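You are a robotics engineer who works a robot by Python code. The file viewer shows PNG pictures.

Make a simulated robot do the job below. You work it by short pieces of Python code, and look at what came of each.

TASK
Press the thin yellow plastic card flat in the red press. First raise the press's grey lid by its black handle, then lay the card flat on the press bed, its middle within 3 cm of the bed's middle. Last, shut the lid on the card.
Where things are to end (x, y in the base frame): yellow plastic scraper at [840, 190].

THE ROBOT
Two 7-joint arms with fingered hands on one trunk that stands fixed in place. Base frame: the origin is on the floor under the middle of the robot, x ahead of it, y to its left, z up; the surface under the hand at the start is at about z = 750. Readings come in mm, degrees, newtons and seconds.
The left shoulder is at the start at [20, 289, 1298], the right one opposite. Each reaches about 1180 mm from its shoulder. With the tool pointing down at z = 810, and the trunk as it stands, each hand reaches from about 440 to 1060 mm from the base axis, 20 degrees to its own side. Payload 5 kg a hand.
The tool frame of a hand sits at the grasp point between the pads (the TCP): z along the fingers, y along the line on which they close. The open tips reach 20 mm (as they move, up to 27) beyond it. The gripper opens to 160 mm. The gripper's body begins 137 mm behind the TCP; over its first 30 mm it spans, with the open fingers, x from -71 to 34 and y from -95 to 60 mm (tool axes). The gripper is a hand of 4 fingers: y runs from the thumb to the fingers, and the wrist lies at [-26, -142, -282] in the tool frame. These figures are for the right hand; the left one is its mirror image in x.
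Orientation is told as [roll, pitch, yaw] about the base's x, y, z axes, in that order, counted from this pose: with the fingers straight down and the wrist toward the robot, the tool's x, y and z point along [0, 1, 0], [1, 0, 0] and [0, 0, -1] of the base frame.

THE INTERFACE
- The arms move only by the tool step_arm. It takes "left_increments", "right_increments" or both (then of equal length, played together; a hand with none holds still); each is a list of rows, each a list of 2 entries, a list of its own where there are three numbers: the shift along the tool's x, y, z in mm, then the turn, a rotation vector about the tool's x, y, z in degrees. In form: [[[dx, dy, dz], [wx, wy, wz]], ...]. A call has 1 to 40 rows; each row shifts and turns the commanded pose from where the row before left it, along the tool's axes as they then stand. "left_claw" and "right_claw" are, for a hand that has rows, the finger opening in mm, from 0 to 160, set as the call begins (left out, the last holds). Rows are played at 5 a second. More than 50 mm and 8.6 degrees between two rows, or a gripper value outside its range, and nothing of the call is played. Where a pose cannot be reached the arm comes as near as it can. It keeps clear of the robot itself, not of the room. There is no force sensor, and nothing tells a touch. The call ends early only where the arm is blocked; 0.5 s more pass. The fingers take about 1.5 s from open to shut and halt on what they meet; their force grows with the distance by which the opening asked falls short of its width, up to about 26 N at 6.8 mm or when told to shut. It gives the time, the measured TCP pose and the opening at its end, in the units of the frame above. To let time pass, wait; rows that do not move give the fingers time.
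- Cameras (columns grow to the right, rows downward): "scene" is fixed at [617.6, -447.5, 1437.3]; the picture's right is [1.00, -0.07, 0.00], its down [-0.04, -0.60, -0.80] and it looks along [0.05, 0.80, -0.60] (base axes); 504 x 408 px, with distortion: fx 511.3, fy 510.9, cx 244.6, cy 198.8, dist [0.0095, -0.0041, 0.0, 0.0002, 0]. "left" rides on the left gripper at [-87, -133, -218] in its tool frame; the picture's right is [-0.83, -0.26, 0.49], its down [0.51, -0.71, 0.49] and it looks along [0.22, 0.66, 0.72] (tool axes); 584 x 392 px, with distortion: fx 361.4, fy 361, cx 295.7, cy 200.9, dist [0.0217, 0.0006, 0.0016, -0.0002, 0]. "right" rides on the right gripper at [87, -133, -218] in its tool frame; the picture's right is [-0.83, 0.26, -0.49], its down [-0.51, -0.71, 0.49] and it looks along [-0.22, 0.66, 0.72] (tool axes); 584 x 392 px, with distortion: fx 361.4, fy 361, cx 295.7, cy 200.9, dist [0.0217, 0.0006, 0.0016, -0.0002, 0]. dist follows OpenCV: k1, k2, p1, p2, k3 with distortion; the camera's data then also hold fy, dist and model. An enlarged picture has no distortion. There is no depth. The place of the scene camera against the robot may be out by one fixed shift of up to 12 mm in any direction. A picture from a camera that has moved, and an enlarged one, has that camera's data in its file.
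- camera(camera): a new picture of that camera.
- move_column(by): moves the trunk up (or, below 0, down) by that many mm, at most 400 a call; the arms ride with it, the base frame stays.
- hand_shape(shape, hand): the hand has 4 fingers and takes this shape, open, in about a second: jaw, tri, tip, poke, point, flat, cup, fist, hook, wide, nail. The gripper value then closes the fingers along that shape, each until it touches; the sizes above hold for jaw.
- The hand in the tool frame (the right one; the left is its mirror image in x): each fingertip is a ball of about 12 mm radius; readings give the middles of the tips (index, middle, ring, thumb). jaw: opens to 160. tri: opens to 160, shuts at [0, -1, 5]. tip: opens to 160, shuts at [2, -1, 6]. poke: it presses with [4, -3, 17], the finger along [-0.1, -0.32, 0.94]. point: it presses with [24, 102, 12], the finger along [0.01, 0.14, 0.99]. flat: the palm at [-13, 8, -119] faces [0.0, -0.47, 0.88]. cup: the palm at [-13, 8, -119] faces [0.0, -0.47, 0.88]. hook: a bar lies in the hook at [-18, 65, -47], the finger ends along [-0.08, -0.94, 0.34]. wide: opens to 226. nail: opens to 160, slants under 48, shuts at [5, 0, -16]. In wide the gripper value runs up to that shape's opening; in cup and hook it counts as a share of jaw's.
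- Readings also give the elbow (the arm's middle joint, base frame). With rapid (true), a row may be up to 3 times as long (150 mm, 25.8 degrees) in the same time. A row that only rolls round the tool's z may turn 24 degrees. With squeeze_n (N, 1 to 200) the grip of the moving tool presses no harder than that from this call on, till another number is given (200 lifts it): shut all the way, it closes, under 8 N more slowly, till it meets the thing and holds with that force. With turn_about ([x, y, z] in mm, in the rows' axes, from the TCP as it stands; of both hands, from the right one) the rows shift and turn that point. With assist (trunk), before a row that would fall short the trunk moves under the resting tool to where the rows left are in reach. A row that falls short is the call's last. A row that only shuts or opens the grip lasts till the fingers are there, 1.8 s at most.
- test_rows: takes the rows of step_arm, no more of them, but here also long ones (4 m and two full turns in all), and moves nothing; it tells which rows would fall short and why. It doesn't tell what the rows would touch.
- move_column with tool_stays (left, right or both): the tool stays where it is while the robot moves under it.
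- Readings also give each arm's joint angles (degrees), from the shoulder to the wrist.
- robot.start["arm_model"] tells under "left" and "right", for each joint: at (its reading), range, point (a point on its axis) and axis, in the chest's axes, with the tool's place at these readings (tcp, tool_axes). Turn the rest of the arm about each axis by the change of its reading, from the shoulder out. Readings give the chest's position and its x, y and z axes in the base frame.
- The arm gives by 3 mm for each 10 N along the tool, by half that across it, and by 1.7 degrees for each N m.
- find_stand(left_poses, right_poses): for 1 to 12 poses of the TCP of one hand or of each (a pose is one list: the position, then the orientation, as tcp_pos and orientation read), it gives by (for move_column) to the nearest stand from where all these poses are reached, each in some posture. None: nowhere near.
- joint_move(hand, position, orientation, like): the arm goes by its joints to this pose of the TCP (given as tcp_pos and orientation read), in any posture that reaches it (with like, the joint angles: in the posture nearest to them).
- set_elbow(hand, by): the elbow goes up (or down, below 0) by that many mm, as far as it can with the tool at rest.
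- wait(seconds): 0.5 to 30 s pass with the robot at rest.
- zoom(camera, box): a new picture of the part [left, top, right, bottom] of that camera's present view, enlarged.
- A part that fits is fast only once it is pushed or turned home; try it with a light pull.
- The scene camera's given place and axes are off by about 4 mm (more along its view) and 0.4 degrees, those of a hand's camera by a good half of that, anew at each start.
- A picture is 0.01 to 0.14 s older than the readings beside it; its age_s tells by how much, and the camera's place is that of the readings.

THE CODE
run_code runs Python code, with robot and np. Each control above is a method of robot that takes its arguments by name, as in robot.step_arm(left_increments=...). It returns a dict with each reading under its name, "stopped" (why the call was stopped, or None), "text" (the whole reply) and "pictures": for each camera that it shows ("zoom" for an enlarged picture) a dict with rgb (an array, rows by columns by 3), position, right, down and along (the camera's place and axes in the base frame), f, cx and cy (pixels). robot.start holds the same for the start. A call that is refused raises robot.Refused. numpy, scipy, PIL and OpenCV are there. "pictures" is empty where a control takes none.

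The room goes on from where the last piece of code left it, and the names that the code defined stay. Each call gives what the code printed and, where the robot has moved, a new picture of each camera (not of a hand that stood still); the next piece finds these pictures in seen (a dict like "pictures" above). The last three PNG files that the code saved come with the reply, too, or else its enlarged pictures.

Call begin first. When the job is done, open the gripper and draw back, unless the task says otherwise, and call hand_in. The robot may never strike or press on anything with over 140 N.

Request:
begin()

```text
The code runs in /workdir/runs/start0.
time: 0.0
left_tcp_pos: [607.9, 463.3, 1148.3]
left_orientation: [-0.1, 0.1, 0.0]
left_opening: 159.7
left_shape: jaw
left_fingertips: [[-10.4, 91.1, 4.1], [18.0, 91.7, 6.6], [48.1, 92.7, 0.5], [-0.1, -93.4, 2.6]]
left_joint angles: [168.5, 21.6, -14.2, 119.1, -18.9, -9.2, -6.9]
left_elbow: [136.0, 459.3, 1693.7]
right_tcp_pos: [750.1, -93.0, 1131.8]
right_orientation: [-0.2, 0.0, -0.1]
right_opening: 159.6
right_shape: jaw
right_fingertips: [[10.8, 90.4, 4.4], [-17.8, 92.2, 6.3], [-48.4, 92.5, -0.2], [0.4, -92.8, 3.2]]
right_joint angles: [151.1, -22.8, 0.6, 98.7, 32.9, -15.7, -10.5]
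right_elbow: [250.1, -113.9, 1643.7]
trunk travel left (down, up): [-300.0, 390.0]
chest position: [7.4, 3.9, 1297.5]
chest axes: [[1.0, -0.0002, -0.0067], [0.0002, 1.0, -0.0028], [0.0067, 0.0028, 1.0]]
at 0 s; pictures: scene, right, left
```

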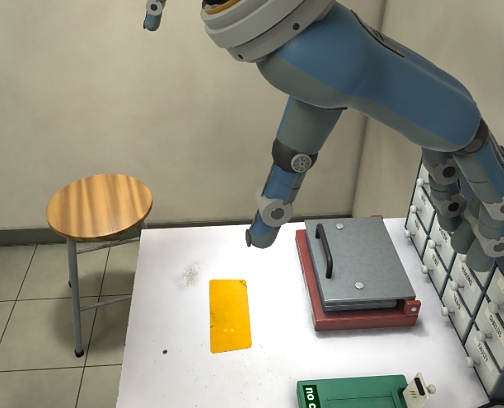

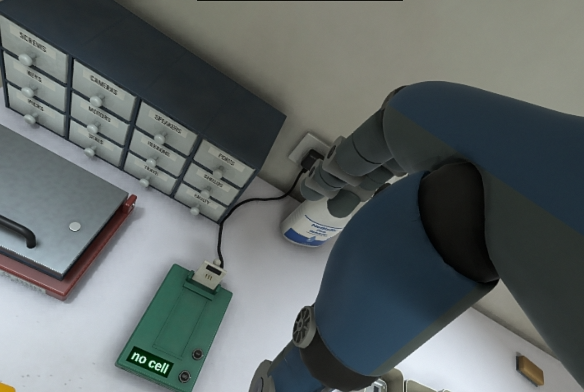

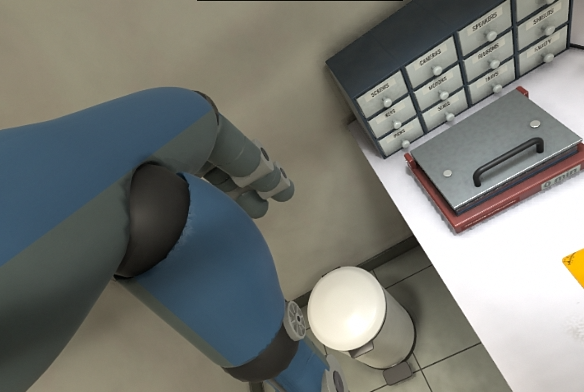

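```python
import json
s=robot.start
print(s.keys())
for k,v in s['pictures'].items():
    print(k,{a:(b if a!='rgb' else b.shape) for a,b in v.items()})
print(json.dumps(s['arm_model'],default=str))
z=robot.zoom(camera='scene',box=[280,195,440,345])
z2=robot.zoom(camera='scene',box=[170,260,290,370])
print({a:(b if a!='rgb' else b.shape) for a,b in z['pictures']['zoom'].items()})
```

```text
dict_keys(['stopped', 'text', 'time', 'left_tcp_pos', 'left_orientation', 'left_opening', 'left_shape', 'left_fingertips', 'left_joint angles', 'left_elbow', 'right_tcp_pos', 'right_orientation', 'right_opening', 'right_shape', 'right_fingertips', 'right_joint angles', 'right_elbow', 'trunk travel left (down, up)', 'chest position', 'chest axes', 'pictures', 'arm_model'])
scene {'position': array([ 617.6, -447.5, 1437.3]), 'right': array([ 0.9978, -0.0657,  0.    ]), 'down': array([-0.0397, -0.6028, -0.7969]), 'along': array([ 0.0524,  0.7952, -0.6041]), 'f': 511.3, 'cx': 244.6, 'cy': 198.8, 'fy': 510.9, 'dist': array([ 0.0095, -0.0041,  0.    ,  0.0002,  0.    ]), 'model': 'radial', 'age_s': 0.107, 'rgb': (408, 504, 3)}
right {'position': array([ 617. ,   -3.8, 1347.7]), 'right': array([ 0.2577, -0.8342,  0.4876]), 'down': array([-0.7091, -0.5061, -0.491 ]), 'along': array([ 0.6563, -0.2192, -0.7219]), 'f': 361.4, 'cx': 295.7, 'cy': 200.9, 'fy': 361.0, 'dist': array([ 0.0217,  0.0006,  0.0016, -0.0002,  0.    ]), 'model': 'radial', 'age_s': 0.106, 'rgb': (392, 584, 3)}
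left {'position': array([ 474.8,  374.2, 1365. ]), 'right': array([-0.2596, -0.8353, -0.4846]), 'down': array([-0.7104,  0.5051, -0.4901]), 'along': array([ 0.6542,  0.217 , -0.7246]), 'f': 361.4, 'cx': 295.7, 'cy': 200.9, 'fy': 361.0, 'dist': array([ 0.0217,  0.0006,  0.0016, -0.0002,  0.    ]), 'model': 'radial', 'age_s': 0.113, 'rgb': (392, 584, 3)}
{"left": {"at": [168.53, 21.57, -14.19, 119.12, -18.88, -9.17, -6.88], "range": [[-66.0, 170.0], [-23.0, 147.0], [-147.0, 147.0], [2.0, 144.0], [-164.0, 164.0], [-115.0, 115.0], [-172.0, 172.0]], "point": [[11.3, 204.6, 1.6], [11.3, 285.4, 1.8], [35.3, 334.4, 124.4], [123.7, 456.6, 400.9], [241.1, 474.4, 333.5], [445.7, 480.7, 141.5], [479.4, 480.9, 97.9]], "axis": [[0.0, -1.0, -0.0028], [-0.9813, -0.0006, 0.1924], [-0.1789, -0.365, -0.9137], [-0.3091, 0.9025, -0.3], [-0.7289, -0.0222, 0.6842], [0.0949, -0.9931, 0.0689], [-0.6115, -0.0036, 0.7912]], "slides": [false, false, false, false, false, false, false], "tcp": [591.6, 455.5, -138.8], "tool_axes": [[-0.0001, 1.0, 0.0044], [0.9999, 0.0001, 0.0122], [0.0122, 0.0044, -0.9999]]}, "right": {"at": [151.06, -22.85, 0.61, 98.69, 32.85, -15.72, -10.47], "range": [[-66.0, 170.0], [-23.0, 147.0], [-147.0, 147.0], [2.0, 144.0], [-164.0, 164.0], [-115.0, 115.0], [-172.0, 172.0]], "point": [[11.3, -211.9, 0.4], [11.3, -292.7, 0.2], [70.4, -240.9, 108.9], [238.7, -119.7, 346.0], [364.0, -112.6, 292.1], [588.5, -125.9, 124.1], [622.1, -125.7, 80.6]], "axis": [[0.0, -1.0, -0.0028], [0.8783, 0.0014, -0.478], [0.4405, 0.386, 0.8105], [-0.195, 0.9224, -0.3333], [0.7997, -0.0472, -0.5986], [-0.1442, -0.9828, -0.1151], [0.6118, 0.0029, -0.791]], "slides": [false, false, false, false, false, false, false], "tcp": [734.4, -98.4, -155.9], "tool_axes": [[0.0005, 1.0, 0.004], [0.9999, -0.0006,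 0.0126], [0.0126, 0.004, -0.9999]]}}
{'position': array([ 617.6, -447.5, 1437.3]), 'right': array([ 0.9978, -0.0657,  0.    ]), 'down': array([-0.0397, -0.6028, -0.7969]), 'along': array([ 0.0524,  0.7952, -0.6041]), 'f': 1391.8, 'cx': -61.7, 'cy': 10.2, 'age_s': 0.107, 'rgb': (408, 504, 3)}
at 0 s; pictures: 002_zoom.png, 003_zoom.png
```

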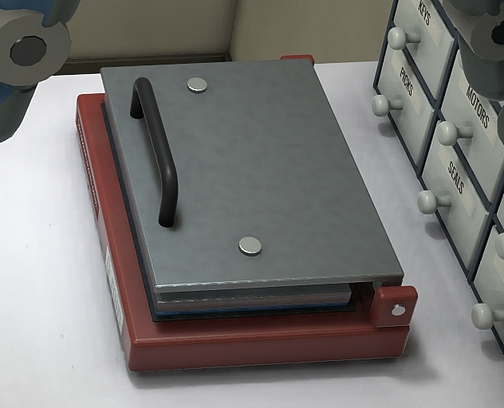

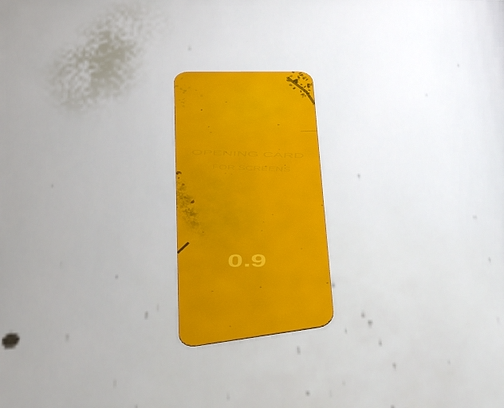

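```python
import cv2
from PIL import Image, ImageDraw
from scipy.spatial.transform import Rotation as Rot
np.set_printoptions(precision=1,suppress=True,linewidth=150)
def ray(p,u,v):
    f=p['f']; fy=p.get('fy',f)
    if 'dist' in p and p['dist'] is not None:
        K=np.array([[f,0,p['cx']],[0,fy,p['cy']],[0,0,1.]])
        x,y=cv2.undistortPoints(np.array([[[u,v]]],float),K,np.array(p['dist'],float))[0,0]
    else:
        x,y=(u-p['cx'])/f,(v-p['cy'])/fy
    d=np.array(p['along'])+x*np.array(p['right'])+y*np.array(p['down'])
    return np.array(p['position'],float),d/np.linalg.norm(d)
def onz(p,u,v,z):
    o,d=ray(p,u,v); return o+d*(z-o[2])/d[2]
def proj(p,X):
    X=np.array(X,float)-p['position']
    c=np.array([X@p['right'],X@p['down'],X@p['along']])
    f=p['f']; fy=p.get('fy',f)
    K=np.array([[f,0,p['cx']],[0,fy,p['cy']],[0,0,1.]])
    d=np.array(p['dist'],float) if 'dist' in p and p['dist'] is not None else np.zeros(5)
    return cv2.projectPoints(c.reshape(1,1,3),np.zeros(3),np.zeros(3),K,d)[0][0,0]
def tri(*obs):
    A=np.zeros((3,3));b=np.zeros(3);rs=[]
    for p,u,v in obs:
        o,d=ray(p,u,v);M=np.eye(3)-np.outer(d,d);A+=M;b+=M@o;rs.append((o,M))
    X=np.linalg.solve(A,b)
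    return X,np.array([np.linalg.norm(M@(X-o)) for o,M in rs])
zp=z['pictures']['zoom']; zc=z2['pictures']['zoom']
for uv in [(174,72),(311,71),(335,326),(180,348)]:
    print(onz(zc,*uv,750))
for uv in [(131,370),(403,356)]:
    print('base',onz(zp,*uv,750))
zl=robot.zoom(camera='left',box=[390,70,584,250])['pictures']['zoom']
zr=robot.zoom(camera='right',box=[0,130,200,320])['pictures']['zoom']
```

```text
[595.7 216.2 750. ]
[663.6 212.4 750. ]
[663.7  60.8 750. ]
[596.6  53.9 750. ]
base [770.6  87.2 750. ]
base [939.5  86.8 750. ]
at 0 s; pictures: 004_zoom.png, 005_zoom.png
```

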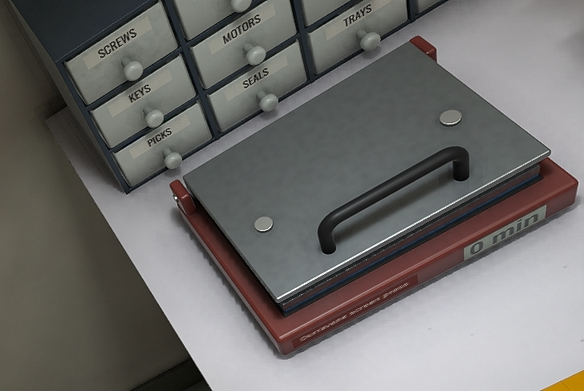

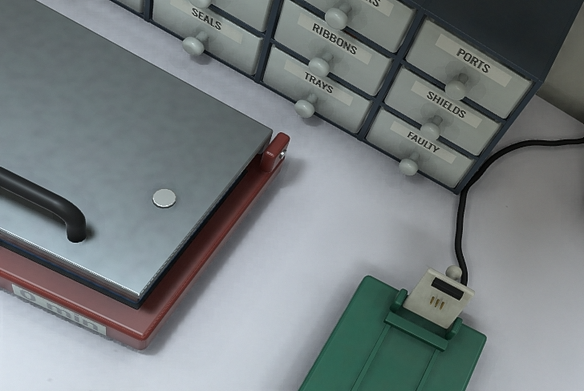

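```python
print('screw+y',tri((zp,197,85),(zl,263,224)))
print('screw-y',tri((zp,250,244),(zl,450,117),(zr,164,198)),tri((zl,450,117),(zr,164,198)))
print('foot+y',tri((zp,137,115),(zl,329,250)))
print('foot-y',tri((zp,167,222),(zl,461,176),(zr,77,237)),tri((zl,461,176),(zr,77,237)))
print('lid front -y',tri((zp,155,286),(zl,550,151),(zr,138,296)),tri((zl,550,151),(zr,138,296)))
print('lid front +y',tri((zp,101,68),(zl,277,303)))
print('lid back -y',tri((zp,403,275),(zl,408,42),(zr,271,129)))
print('lid back +y',tri((zp,313,61),(zl,183,177)))
print('pin -y',tri((zp,398,311),(zr,283,154)))
print('base front -y',tri((zp,131,340),(zl,578,181),(zr,143,337)))
print('base front +y',tri((zp,78,97),(zl,283,343)))
def up(p,name,s=2):
    Image.fromarray(p['rgb']).resize((p['rgb'].shape[1]*s,p['rgb'].shape[0]*s),Image.LANCZOS).save(name)
a=robot.zoom(camera='scene',box=[370,275,440,335])['pictures']['zoom']
b=robot.zoom(camera='scene',box=[290,215,360,290])['pictures']['zoom']
c=robot.zoom(camera='left',box=[455,120,565,200])['pictures']['zoom']
```

```text
screw+y (array([842.8, 269.3, 819.6]), array([0.1, 0.1]))
screw-y (array([842.8, 120.9, 821.1]), array([0.9, 0.7, 1.2])) (array([841.7, 121.4, 823.8]), array([0.2, 0.2]))
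foot+y (array([796.7, 244.2, 816.8]), array([0.2, 0.2]))
foot-y (array([797. , 145.3, 817.8]), array([1. , 0.8, 1.5])) (array([795.5, 145.9, 821. ]), array([0., 0.]))
lid front -y (array([780.5,  94.9, 817.8]), array([1.1, 0.9, 1.4])) (array([779.4,  95.7, 821. ]), array([0., 0.]))
lid front +y (array([780.1, 295.9, 815.5]), array([0.9, 0.9]))
lid back -y (array([929.4,  95.4, 816.7]), array([1.7, 1.1, 2.5]))
lid back +y (array([931. , 295.3, 813.9]), array([1.1, 1.1]))
pin -y (array([926. ,  82.1, 798.8]), array([1.2, 1.2]))
base front -y (array([767.8,  82.7, 785.5]), array([1.6, 0.8, 1.5]))
base front +y (array([767. , 305.1, 781.4]), array([1.2, 1.2]))
at 0 s; pictures: 006_zoom.png, 007_zoom.png, 008_zoom.png
```

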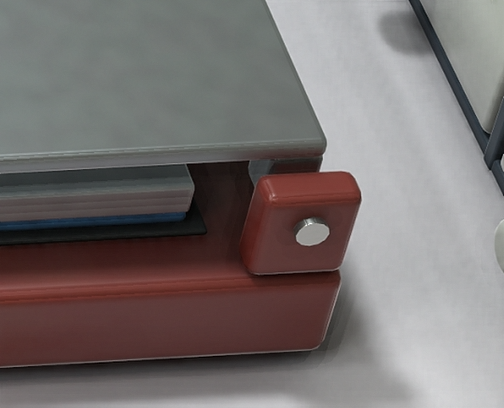

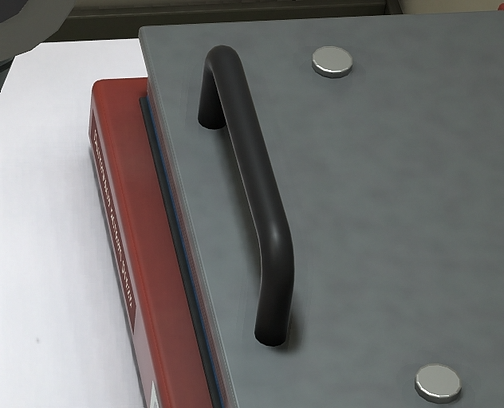

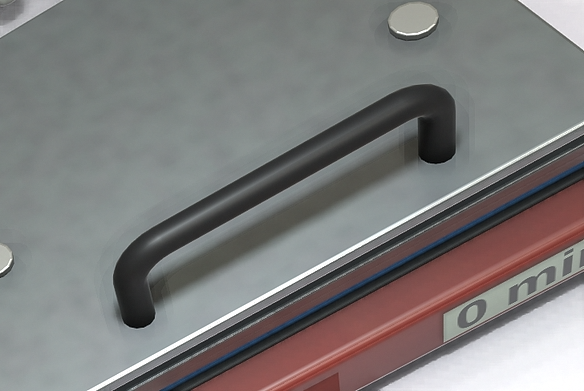

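```python
def onplane(p,u,v,ax,val):
    o,d=ray(p,u,v); return o+d*(val-o[ax])/d[ax]
for uv in [(200,212),(380,112),(290,161)]: print('bar',onplane(c,*uv,0,796.5))
for uv in [(232,90),(272,230)]: print('bar s',onplane(b,*uv,0,796.5))
print('feet',tri((b,212,122),(c,139,320)),tri((b,272,336),(c,437,155)))
print('screws',tri((b,332,60),(zl,263,223)),tri((b,437,382),(c,413,18)))
print('pin',onplane(a,313,232,1,82))
# knobs
print('picks',tri((zp,381,104),(zl,172,160)))
print('keys',tri((zp,397,38),(zl,154,119)))
print('seals',tri((zp,427,202),(zl,268,102),(zr,191,46)))
print('motors',tri((zp,448,132),(zl,255,55)))
S=robot.start['pictures']
up(S['left'],'l.png');up(S['right'],'r.png');up(S['scene'],'s.png')
```

```text
bar [796.5 219.5 855. ]
bar [796.5 162.5 855.1]
bar [796.5 190.7 855.6]
bar s [796.5 222.1 849.8]
bar s [796.5 156.6 850.2]
feet (array([796.7, 244.5, 816.1]), array([0.3, 0.3])) (array([797.3, 144.7, 816.5]), array([0.3, 0.3]))
screws (array([842.9, 269. , 820.5]), array([0.3, 0.3])) (array([842.8, 119.5, 820.5]), array([0.7, 0.7]))
pin [925.2  82.  798.9]
picks (array([985.6, 288.7, 776.8]), array([0.5, 0.5]))
keys (array([985.1, 288.7, 837.4]), array([0.5, 0.5]))
seals (array([985.7, 191.9, 776.9]), array([1.5, 1.1, 2.4]))
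motors (array([985.8, 191. , 838.2]), array([0.1, 0.1]))
at 0 s; pictures: l.png, r.png, s.png
```

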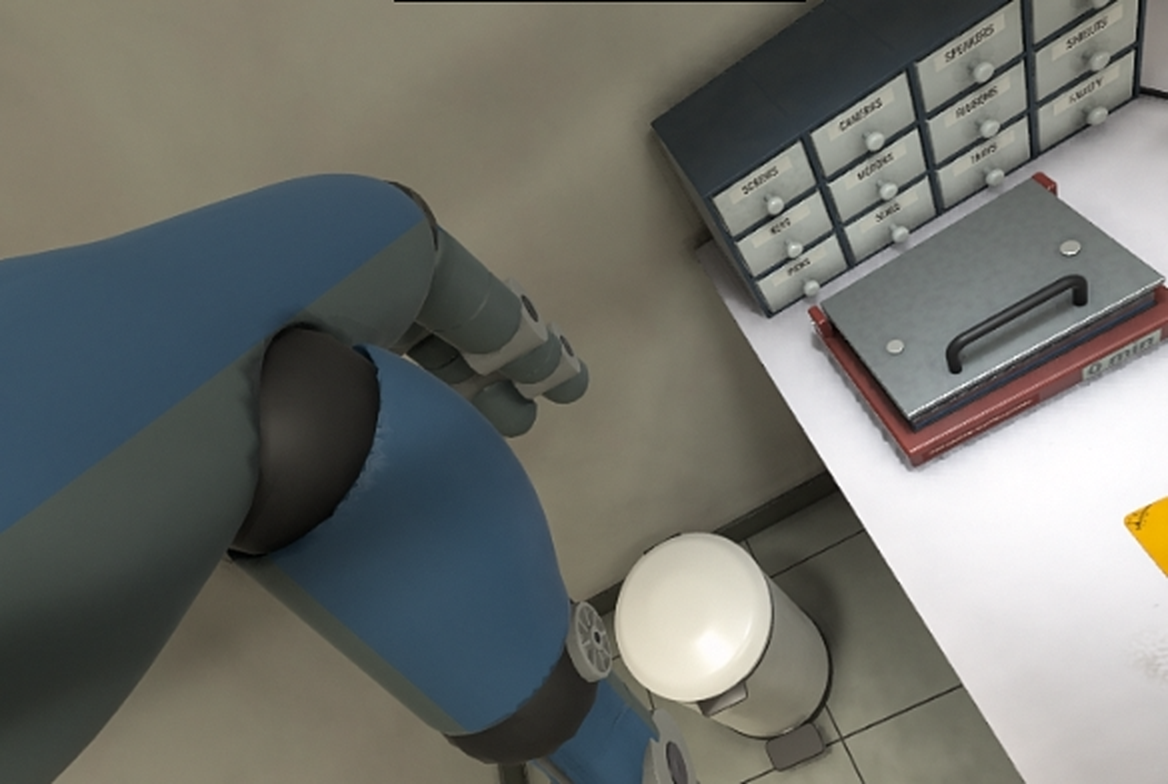

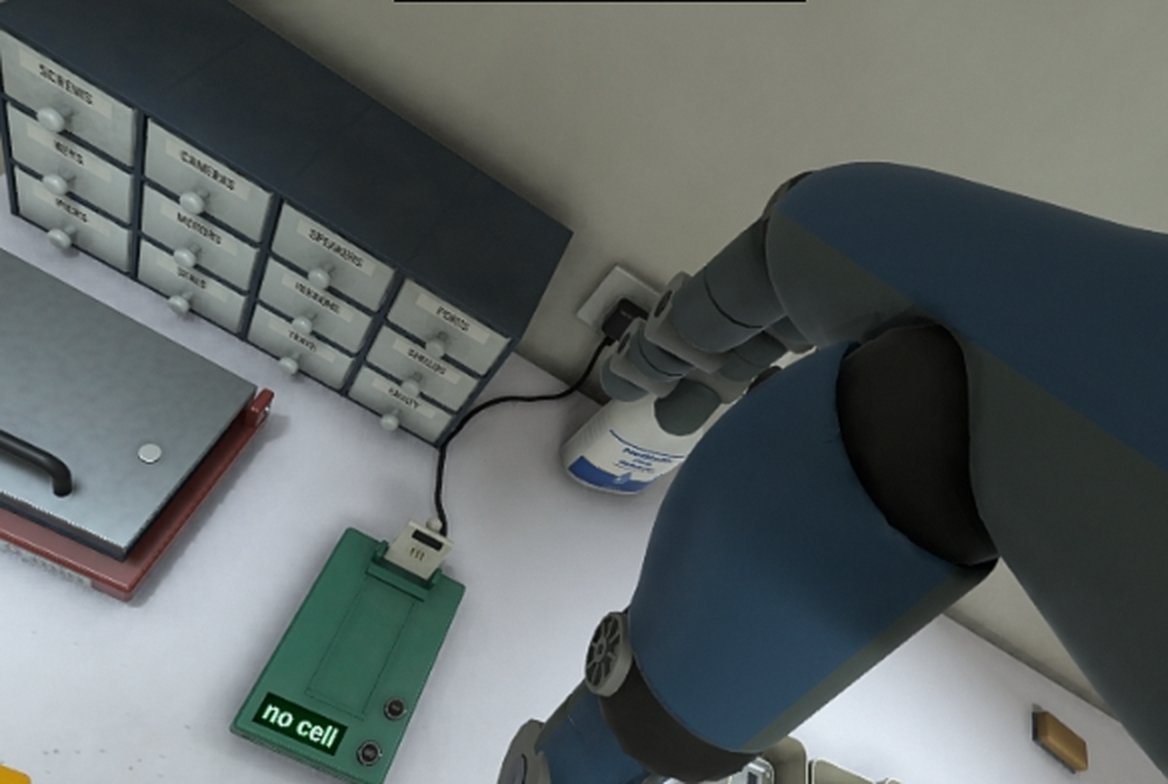

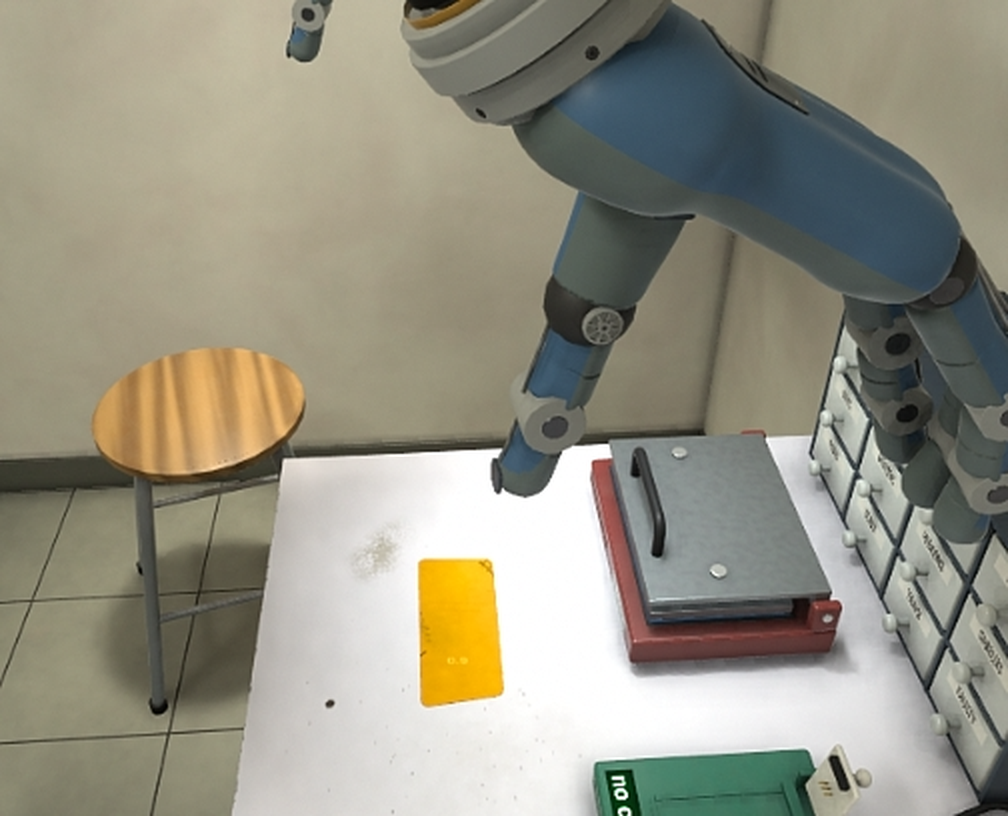

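```python
R0=np.array([[0,1,0],[1,0,0],[0,0,-1.]]).T
def Rof(o): return Rot.from_euler('xyz',o,degrees=True).as_matrix()@R0
def Oof(R): return Rot.from_matrix(R@R0.T).as_euler('xyz',degrees=True)
last=dict(robot.start)
cmd={h:(np.array(last[h+'_tcp_pos'],float),Rof(last[h+'_orientation'])) for h in('left','right')}
def upd(r):
    global last
    for k,v in r.items():
        if k!='pictures': last[k]=v
    return r
def meas(h): return np.array(last[h+'_tcp_pos'],float),Rof(last[h+'_orientation'])
def sync(h): cmd[h]=meas(h)
def mkrows(start,wps,step=30,ang=6):
    p,R=start; rows=[]
    for (P,Q) in wps:
        P=np.array(P,float); Q=np.array(Q,float)
        if Q.shape==(3,): Q=Rof(Q)
        rv=Rot.from_matrix(R.T@Q).as_rotvec()
        n=int(max(1,np.ceil(np.linalg.norm(P-p)/step-1e-6),np.ceil(np.degrees(np.linalg.norm(rv))/ang-1e-6)))
        dp=(P-p)/n; dR=Rot.from_rotvec(rv/n).as_matrix()
        for i in range(n):
            rows.append([(R.T@dp).tolist(),np.degrees(rv/n).tolist()])
            R=R@dR; p=p+dp
    return rows,(p,R)
def show(h):
    print(h,'t',last['time'],'pos',last[h+'_tcp_pos'],'ori',last[h+'_orientation'],'open',last[h+'_opening'],'err',np.array(last[h+'_tcp_pos'])-cmd[h][0],'q',last[h+'_joint angles'],'elbow',last[h+'_elbow'],'stopped',last.get('stopped'))
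def go(h,wps,claw=None,step=30,ang=6,quiet=False,**kw):
    rows,end=mkrows(cmd[h],wps,step,ang)
    for i in range(0,len(rows),40):
        a={h+'_increments':rows[i:i+40]}
        if claw is not None: a[h+'_claw']=claw
        r=upd(robot.step_arm(**a,**kw))
        if r['stopped']:
            print('STOPPED',r['text']); sync(h); return r
    cmd[h]=end
    if not quiet: show(h)
    return r
def test(h,wps,start=None):
    rows,end=mkrows(cmd[h],wps,150,25)
    r=robot.test_rows(**{h+'_increments':rows}); print(r['text']); return r
def grip(h,claw,n=1,**kw):
    r=upd(robot.step_arm(**{h+'_increments':[[[0,0,0],[0,0,0]]]*n,h+'_claw':claw},**kw)); show(h); print(' tips',last[h+'_fingertips']); return r
def zoom(cam,box): return robot.zoom(camera=cam,box=box)['pictures']['zoom']
def cam(c): return robot.camera(camera=c)['pictures'][c]
test('right',[((560,-220,1020),(0,0,35))])
test('left',[((640,190,980),(0,0,0))])
```

```text
every row is in reach
right fingertips at the last pose, as now bent (base frame): [[626.0, -159.0, 1016.0], [644.0, -183.0, 1015.0], [662.0, -206.0, 1021.0], [482.0, -274.0, 1017.0]]
every row is in reach
left fingertips at the last pose, as now bent (base frame): [[729.0, 177.0, 976.0], [730.0, 207.0, 975.0], [731.0, 236.0, 981.0], [545.0, 188.0, 977.0]]
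at 0 s; pictures: scene
```

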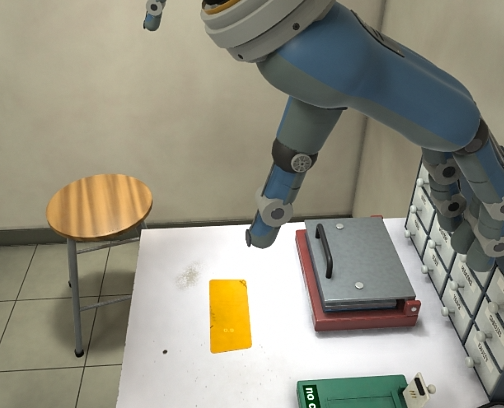

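```python
go('right',[((560,-220,1020),(0,0,35))],step=40)
go('left',[((640,190,980),(0,0,0))],step=40)
```

```text
right t 2.8 pos [557.2, -221.2, 1020.8] ori [0.2, 0.1, 35.1] open 159.7 err [-2.8 -1.2  0.8] q [150.9, 24.8, 8.7, 129.4, 0.1, 5.3, -46.2] elbow [248.2, -471.2, 1637.3] stopped None
left t 5.9 pos [642.5, 187.3, 979.7] ori [0.0, 0.1, 0.0] open 159.7 err [ 2.5 -2.7 -0.3] q [144.3, -10.5, 3.7, 122.1, 1.6, 15.4, 9.6] elbow [305.7, 207.4, 1635.4] stopped None
at 6 s; pictures: scene, right, left
```

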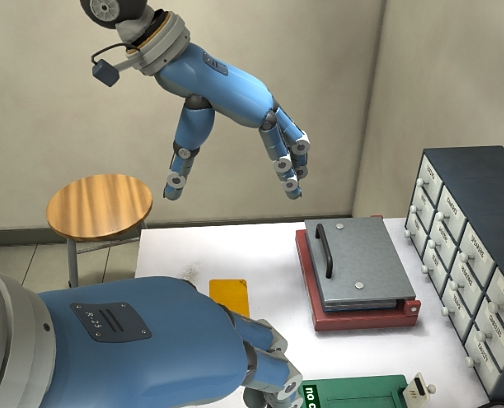

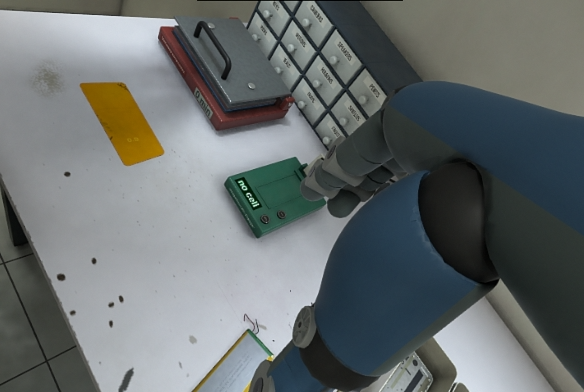

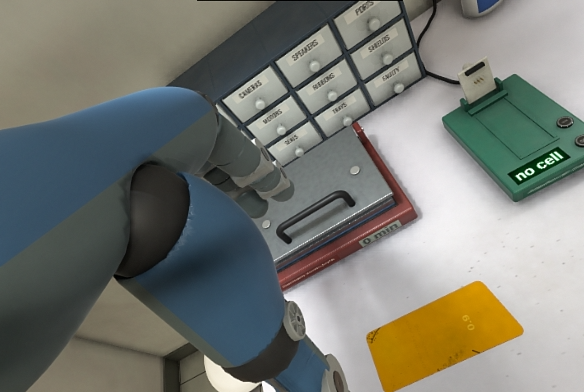

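```python
cl=zoom('left',[350,265,545,392]); cr=zoom('right',[50,70,200,175])
def card_mask(p):
    hsv=cv2.cvtColor(p['rgb'],cv2.COLOR_RGB2HSV)
    m=((hsv[...,0]>12)&(hsv[...,0]<32)&(hsv[...,1]>150)&(hsv[...,2]>70)).astype(np.uint8)
    m=cv2.morphologyEx(m,cv2.MORPH_CLOSE,np.ones((5,5),np.uint8))
    cs,_=cv2.findContours(m,cv2.RETR_EXTERNAL,cv2.CHAIN_APPROX_NONE)
    return max(cs,key=cv2.contourArea)[:,0,:]
def card_on(p,z):
    cs=card_mask(p); P=np.array([onz(p,float(u),float(v),z)[:2] for u,v in cs[::2]],np.float32)
    r=cv2.minAreaRect(P); return np.array(r[0]),np.array(r[1]),r[2],P
for zz in (745,750,755):
    for n,p in (('s',zc),('l',cl),('r',cr)):
        print(zz,n,*card_on(p,zz)[:3])
Sp=seen['scene'];Rp=seen['right'];Lp=seen['left']
print('edge scene',[onz(S['scene'],u,v,750) for u,v in [(141,229),(117,407),(300,222)]])
print('edge right',[onz(Rp,u,v,750) for u,v in [(0,173),(97,388),(2,10),(150,18)]])
```

```text
745 s [629.9 139.7] [ 68.5 162.1] 0.1509174257516861
745 l [631.9 135.1] [ 69.4 163. ] 0.6331177949905396
745 r [631.  144.4] [165.3  69.9] 89.99211120605469
750 s [629.8 135.5] [ 68. 161.] 0.15087421238422394
750 l [630.6 134.7] [ 68.6 161.2] 0.6331137418746948
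750 r [628.7 140.6] [163.6  69.2] 89.99214172363281
755 s [629.7 131.2] [ 67.5 159.8] 0.1508803367614746
755 l [629.2 134.4] [ 67.8 159.4] 0.6331096887588501
755 r [626.3 136.8] [162.   68.5] 89.99217224121094
edge scene [array([457.1, 368.2, 750. ]), array([460.4, -28.1, 750. ]), array([787.9, 369.1, 750. ])]
edge right [array([455. ,  88.3, 750. ]), array([ 452.2, -199.5,  750. ]), array([547.3, 376.7, 750. ]), array([785.4, 376.3, 750. ])]
at 6 s; pictures: 015_zoom.png, 016_zoom.png
```

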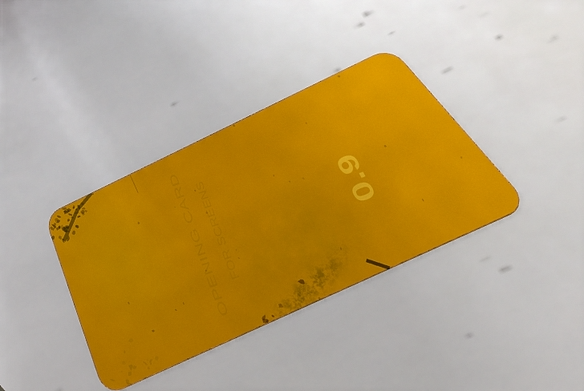

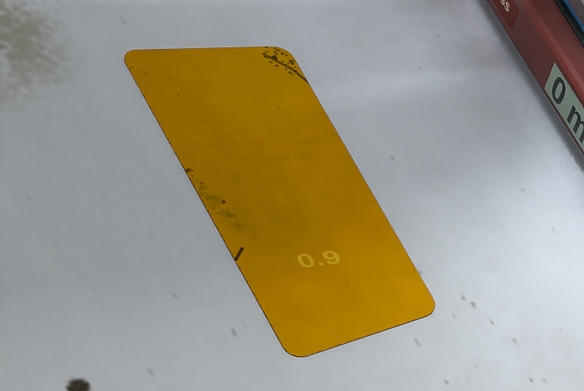

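```python
go('right',[((480,-270,980),(0,0,35))],step=40)
def tile(ps,name,cols=2):
    ims=[p['rgb'] if isinstance(p,dict) else p for p in ps]
    h=max(i.shape[0] for i in ims);w=max(i.shape[1] for i in ims)
    rows=(len(ims)+cols-1)//cols
    T=np.zeros((rows*h,cols*w,3),np.uint8)
    for k,i in enumerate(ims): T[k//cols*h:k//cols*h+i.shape[0],k%cols*w:k%cols*w+i.shape[1]]=i
    Image.fromarray(T).save(name)
ps=[]
grip('left',50);ps.append(zoom('scene',[160,70,320,220]))
grip('left',11);ps.append(zoom('scene',[160,70,320,220]))
upd(robot.hand_shape(shape='tri',hand='left'));grip('left',11);ps.append(zoom('scene',[160,70,320,220]))
upd(robot.hand_shape(shape='nail',hand='left'));grip('left',78);ps.append(zoom('scene',[160,70,320,220]))
grip('left',48);ps.append(zoom('scene',[160,70,320,220]))
grip('left',20);ps.append(zoom('scene',[160,70,320,220]))
tile(ps,'t.png',3)
```

```text
right t 7.9 pos [478.2, -271.9, 980.9] ori [0.2, 0.1, 35.1] open 159.5 err [-1.8 -1.9  0.9] q [153.4, 33.0, -0.2, 140.0, -6.4, 13.2, -50.8] elbow [219.2, -532.3, 1617.6] stopped None
left t 10.9 pos [642.4, 187.4, 980.2] ori [0.0, 0.1, 0.0] open 48.4 err [ 2.4 -2.6  0.2] q [144.3, -10.4, 3.7, 122.1, 1.6, 15.3, 9.6] elbow [302.2, 207.9, 1636.0] stopped None
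 tips [[-10.4, 36.7, 5.7], [18.4, 37.4, 5.3], [47.9, 37.9, -0.4], [0.4, -38.5, 4.8]]
left t 12.5 pos [639.5, 188.8, 979.1] ori [0.0, 0.1, 0.0] open 11.2 err [-0.5 -1.2 -0.9] q [144.3, -10.4, 3.7, 122.2, 1.6, 15.4, 9.6] elbow [302.2, 207.9, 1636.0] stopped None
 tips [[-9.0, 17.0, 5.6], [18.7, 17.9, 5.9], [47.8, 19.1, -0.5], [0.1, -15.1, 2.3]]
left t 16.4 pos [639.6, 188.8, 979.1] ori [0.0, 0.1, 0.0] open 11.3 err [-0.4 -1.2 -0.9] q [144.3, -10.4, 3.7, 122.2, 1.6, 15.4, 9.6] elbow [302.2, 207.9, 1636.0] stopped None
 tips [[-14.9, 18.3, 6.4], [15.0, 18.0, 6.8], [44.5, -12.0, -88.2], [0.6, -19.5, 5.0]]
left t 19.3 pos [639.6, 188.8, 979.1] ori [0.0, 0.1, 0.0] open 74.8 err [-0.4 -1.2 -0.9] q [144.3, -10.4, 3.7, 122.2, 1.6, 15.4, 9.6] elbow [302.8, 205.6, 1637.3] stopped None
 tips [[-0.7, 51.5, 6.1], [16.3, -5.0, -73.5], [45.0, -11.3, -87.0], [0.3, -53.2, 5.0]]
left t 20.6 pos [639.6, 188.8, 979.1] ori [0.0, 0.1, 0.0] open 46.0 err [-0.4 -1.2 -0.9] q [144.3, -10.4, 3.7, 122.2, 1.6, 15.4, 9.6] elbow [302.8, 205.6, 1637.3] stopped None
 tips [[-4.3, 34.0, -14.8], [15.7, -5.5, -76.4], [45.0, -10.9, -88.4], [-2.7, -36.3, -15.0]]
left t 22.2 pos [639.6, 188.8, 979.1] ori [0.0, 0.1, 0.0] open 19.4 err [-0.4 -1.2 -0.9] q [144.3, -10.4, 3.7, 122.2, 1.6, 15.4, 9.6] elbow [302.8, 205.6, 1637.3] stopped None
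 tips [[-6.0, 23.8, -14.5], [15.9, -5.9, -73.9], [45.2, -10.8, -86.6], [-3.5, -23.9, -17.3]]
at 22 s; pictures: scene, right, left, t.png
```

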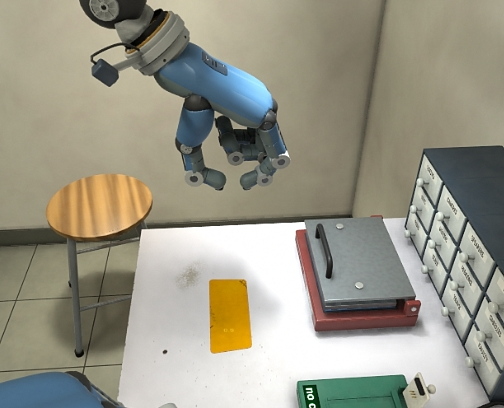

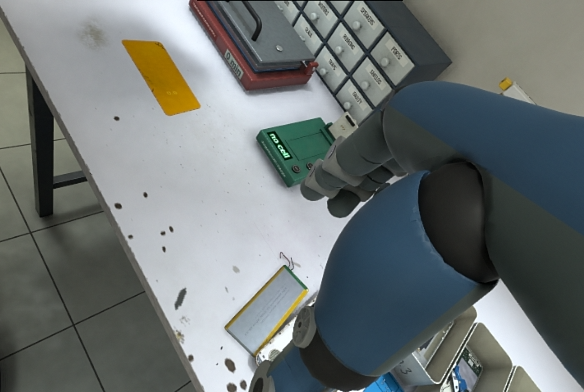

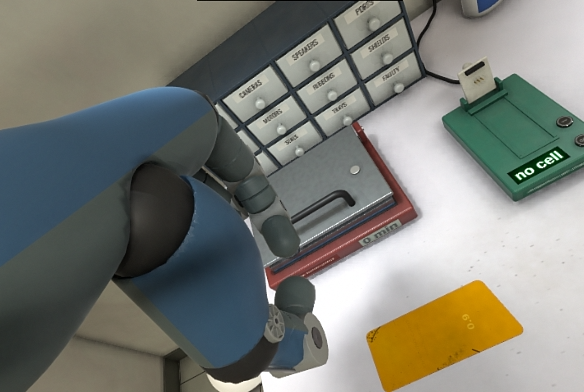

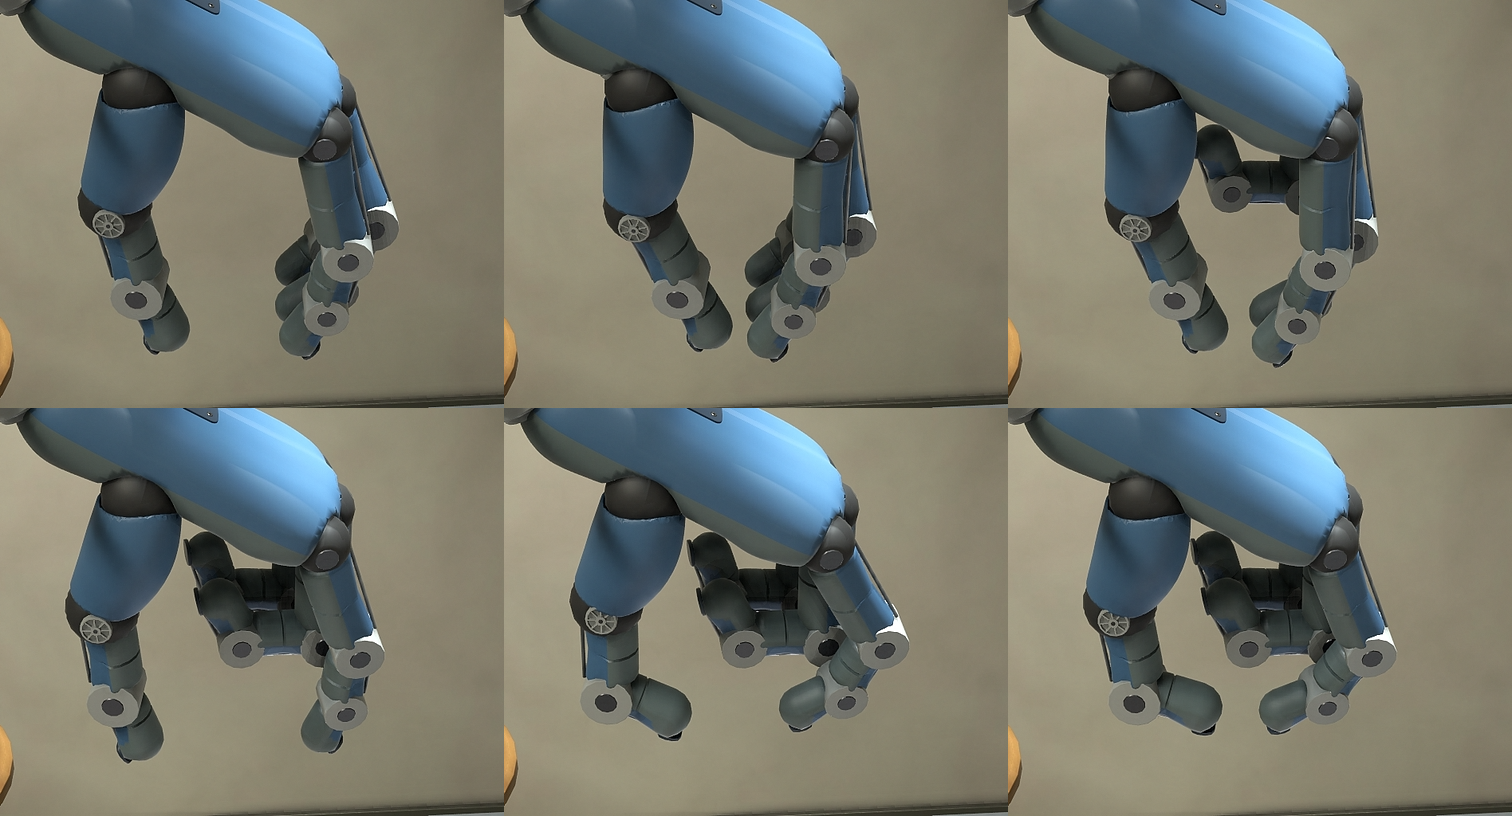

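```python
upd(robot.hand_shape(shape='tri',hand='left'))
k1=zoom('scene',[395,135,504,250]); k2=zoom('left',[150,0,420,180])
print('cab top front +y',tri((S['scene'],423,149),(S['left'],353,100),))
print('cab top front -y',onplane(S['right'],258,170,0,1003))
print('cab bottom front +y',tri((zp,373,112),(zl,126,193)))
for ph in (45,55,60):
    test('left',[((740,195,900),(0,-ph,0)),((797,195,851),(0,-ph,0)),((877,195,929),(0,-ph+45,0)),((950,195,935),(0,-10,0))])
```

```text
cab top front +y (array([998.6, 338.2, 938.1]), array([1.6, 1.6]))
cab top front -y [1003.   -53.5  939. ]
cab bottom front +y (array([1009.3,  336.5,  731.8]), array([6.5, 6.5]))
every row is in reach
left fingertips at the last pose, as now bent (base frame): [[1040.0, 178.0, 947.0], [1040.0, 209.0, 946.0], [922.0, 238.0, 1020.0], [857.0, 193.0, 917.0]]
every row is in reach
left fingertips at the last pose, as now bent (base frame): [[1040.0, 178.0, 947.0], [1040.0, 209.0, 946.0], [922.0, 238.0, 1020.0], [857.0, 193.0, 917.0]]
every row is in reach
left fingertips at the last pose, as now bent (base frame): [[1040.0, 178.0, 947.0], [1040.0, 209.0, 946.0], [922.0, 238.0, 1020.0], [857.0, 193.0, 917.0]]
at 25 s; pictures: scene, left, 034_zoom.png, 035_zoom.png
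```

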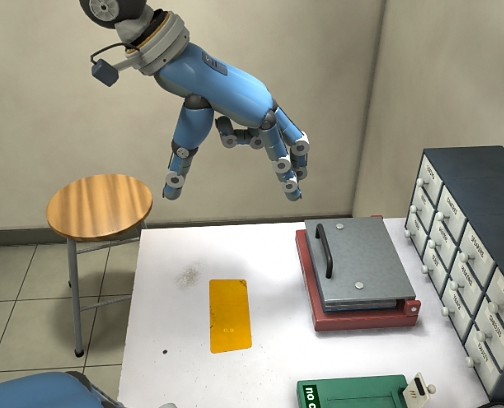

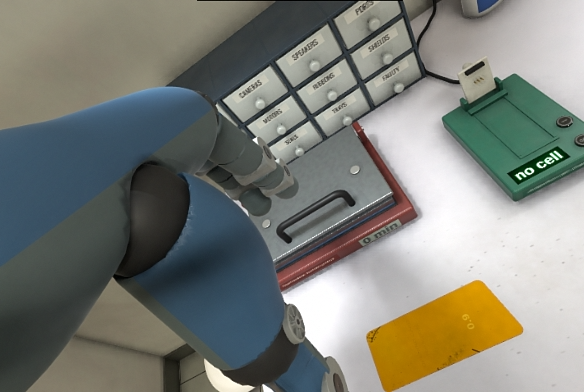

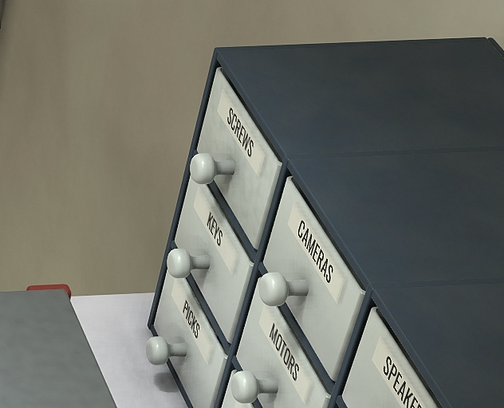

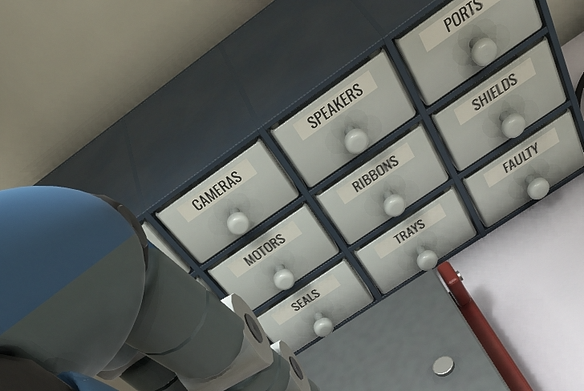

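```python
grip('left',30)
go('left',[((720,195,930),(0,-55,0)),((750,195,875),(0,-55,0))],step=30)
def tips(h):
    p,R=meas(h); return np.array([p+R@np.array(t) for t in last[h+'_fingertips']])
print(tips('left'))
p1=zoom('scene',[240,170,380,310]);
```

```text
left t 29.8 pos [639.6, 188.9, 979.1] ori [0.0, 0.1, 0.0] open 30.5 err [-0.4 -1.1 -0.9] q [144.3, -10.4, 3.7, 122.2, 1.6, 15.4, 9.6] elbow [302.8, 205.6, 1637.3] stopped None
 tips [[-15.0, 26.5, 6.8], [15.8, 25.9, 6.5], [44.1, -11.2, -87.0], [-1.4, -29.4, 4.3]]
left t 33.0 pos [748.6, 194.3, 877.8] ori [0.1, -55.1, -0.2] open 30.3 err [-1.4 -0.7  2.8] q [99.5, -10.7, 0.3, 108.5, 10.7, 101.3, 3.2] elbow [459.8, 207.3, 1337.9] stopped None
[[769.3 179.2 895.6]
 [768.8 210.  895.3]
 [672.2 239.9 918.2]
 [735.3 193.  851.2]]
at 33 s; pictures: scene, left, 042_zoom.png
```

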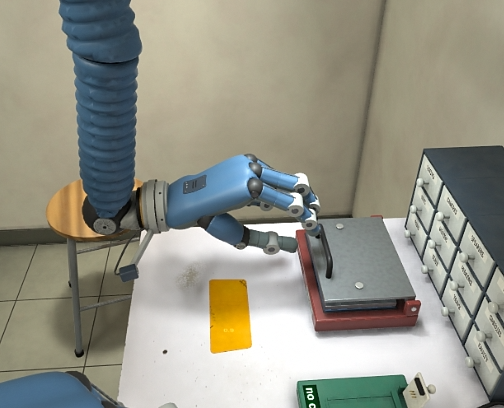

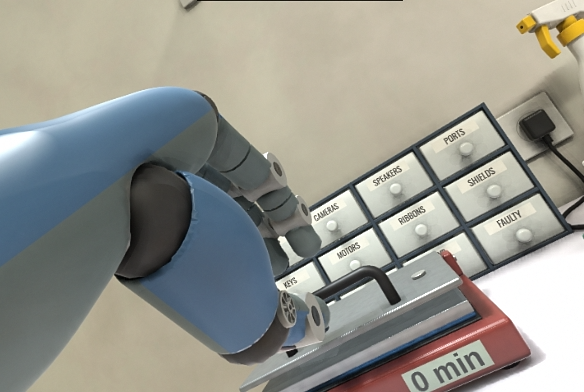

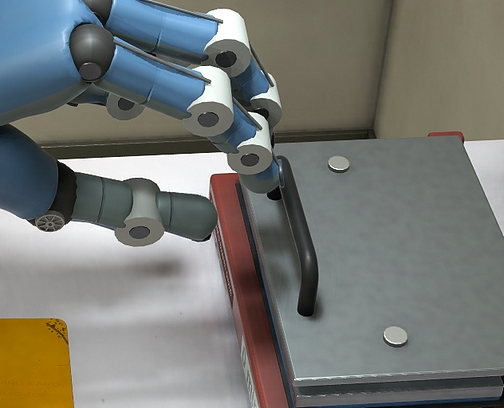

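```python
q=zoom('left',[260,200,480,350])
def mark(p,pts,name,rad=None):
    im=Image.fromarray(p['rgb'].copy()); d=ImageDraw.Draw(im)
    for i,X in enumerate(pts):
        u,v=proj(p,X); d.ellipse([u-2,v-2,u+2,v+2],fill=(255,0,255))
        if rad and rad[i]:
            r=rad[i]*p['f']/((np.array(X)-p['position'])@p['along']); d.ellipse([u-r,v-r,u+r,v+r],outline=(0,255,0))
    im=im.resize((im.width*2,im.height*2),Image.LANCZOS); im.save(name)
T=tips('left')
pts=[(797.5,170,851.5),(797.5,195,851.5),(797,145,816.5),(780,95,816.5),(780,195,816.5),(925.5,82,799),T[0],T[3]]
rad=[5.5,5.5,0,0,0,0,12,12]
mark(q,pts,'a.png',rad);mark(p1,pts,'b.png',rad)
print(q['position'])
```

```text
[493.6 106.2 891.8]
at 33 s; pictures: a.png, b.png
```

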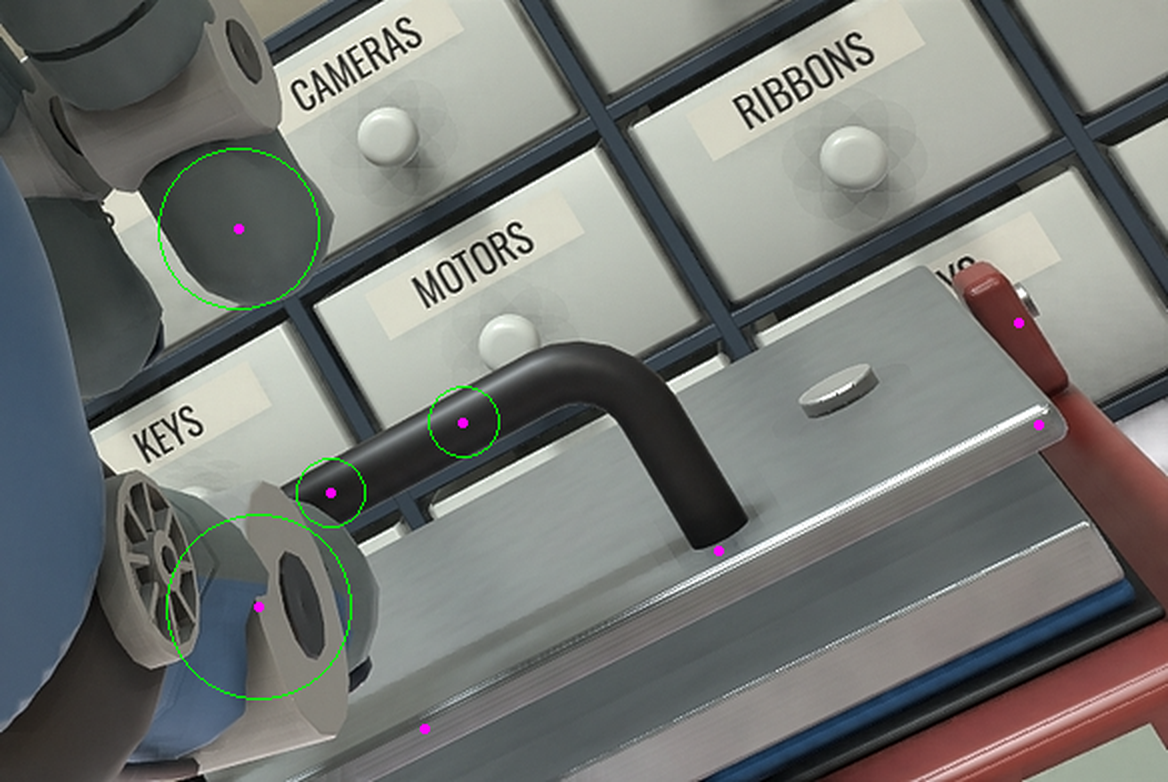

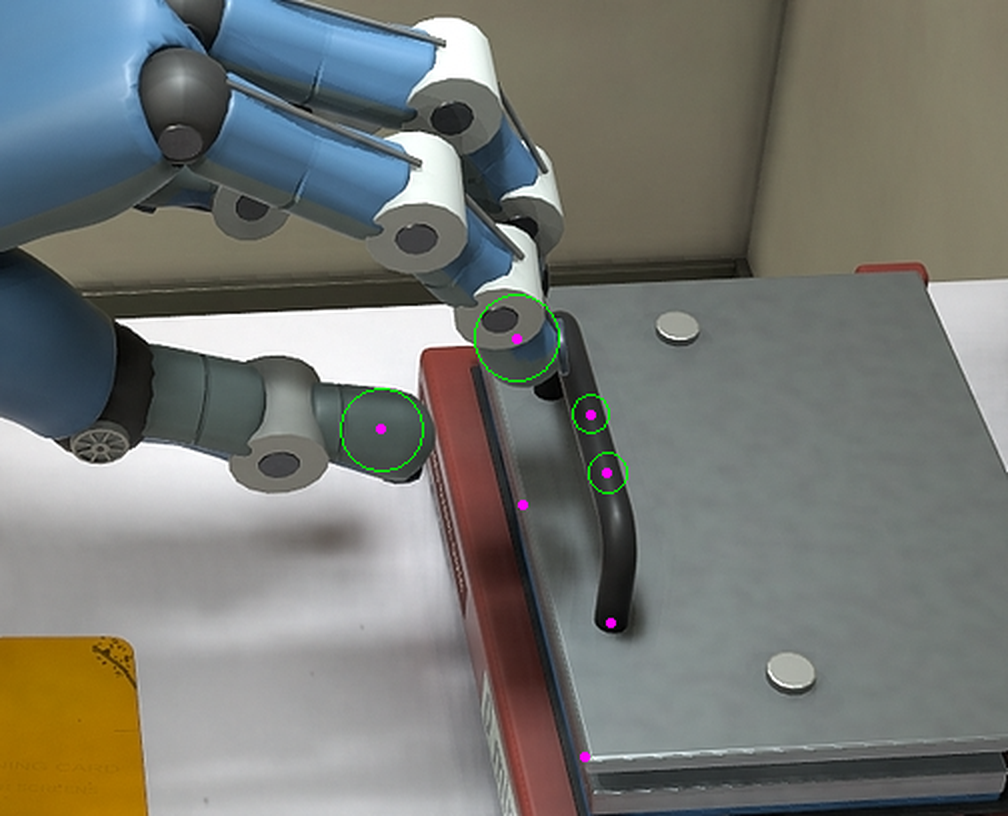

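```python
go('left',[((765,195,859.5),(0,-55,0)),((788,195,859.5),(0,-55,0))],step=10)
print(tips('left'))
q=zoom('left',[240,200,420,350]);p1=zoom('scene',[270,190,370,290])
```

```text
left t 34.7 pos [787.0, 193.7, 860.3] ori [0.1, -55.1, -0.1] open 30.3 err [-1.  -1.3  0.8] q [97.6, -10.2, -0.4, 101.6, 10.1, 96.1, 2.5] elbow [462.4, 212.3, 1321.6] stopped None
[[807.7 178.7 878.1]
 [807.2 209.5 877.8]
 [710.5 239.2 900.7]
 [773.7 192.3 833.7]]
at 35 s; pictures: scene, left, 046_zoom.png, 047_zoom.png
```

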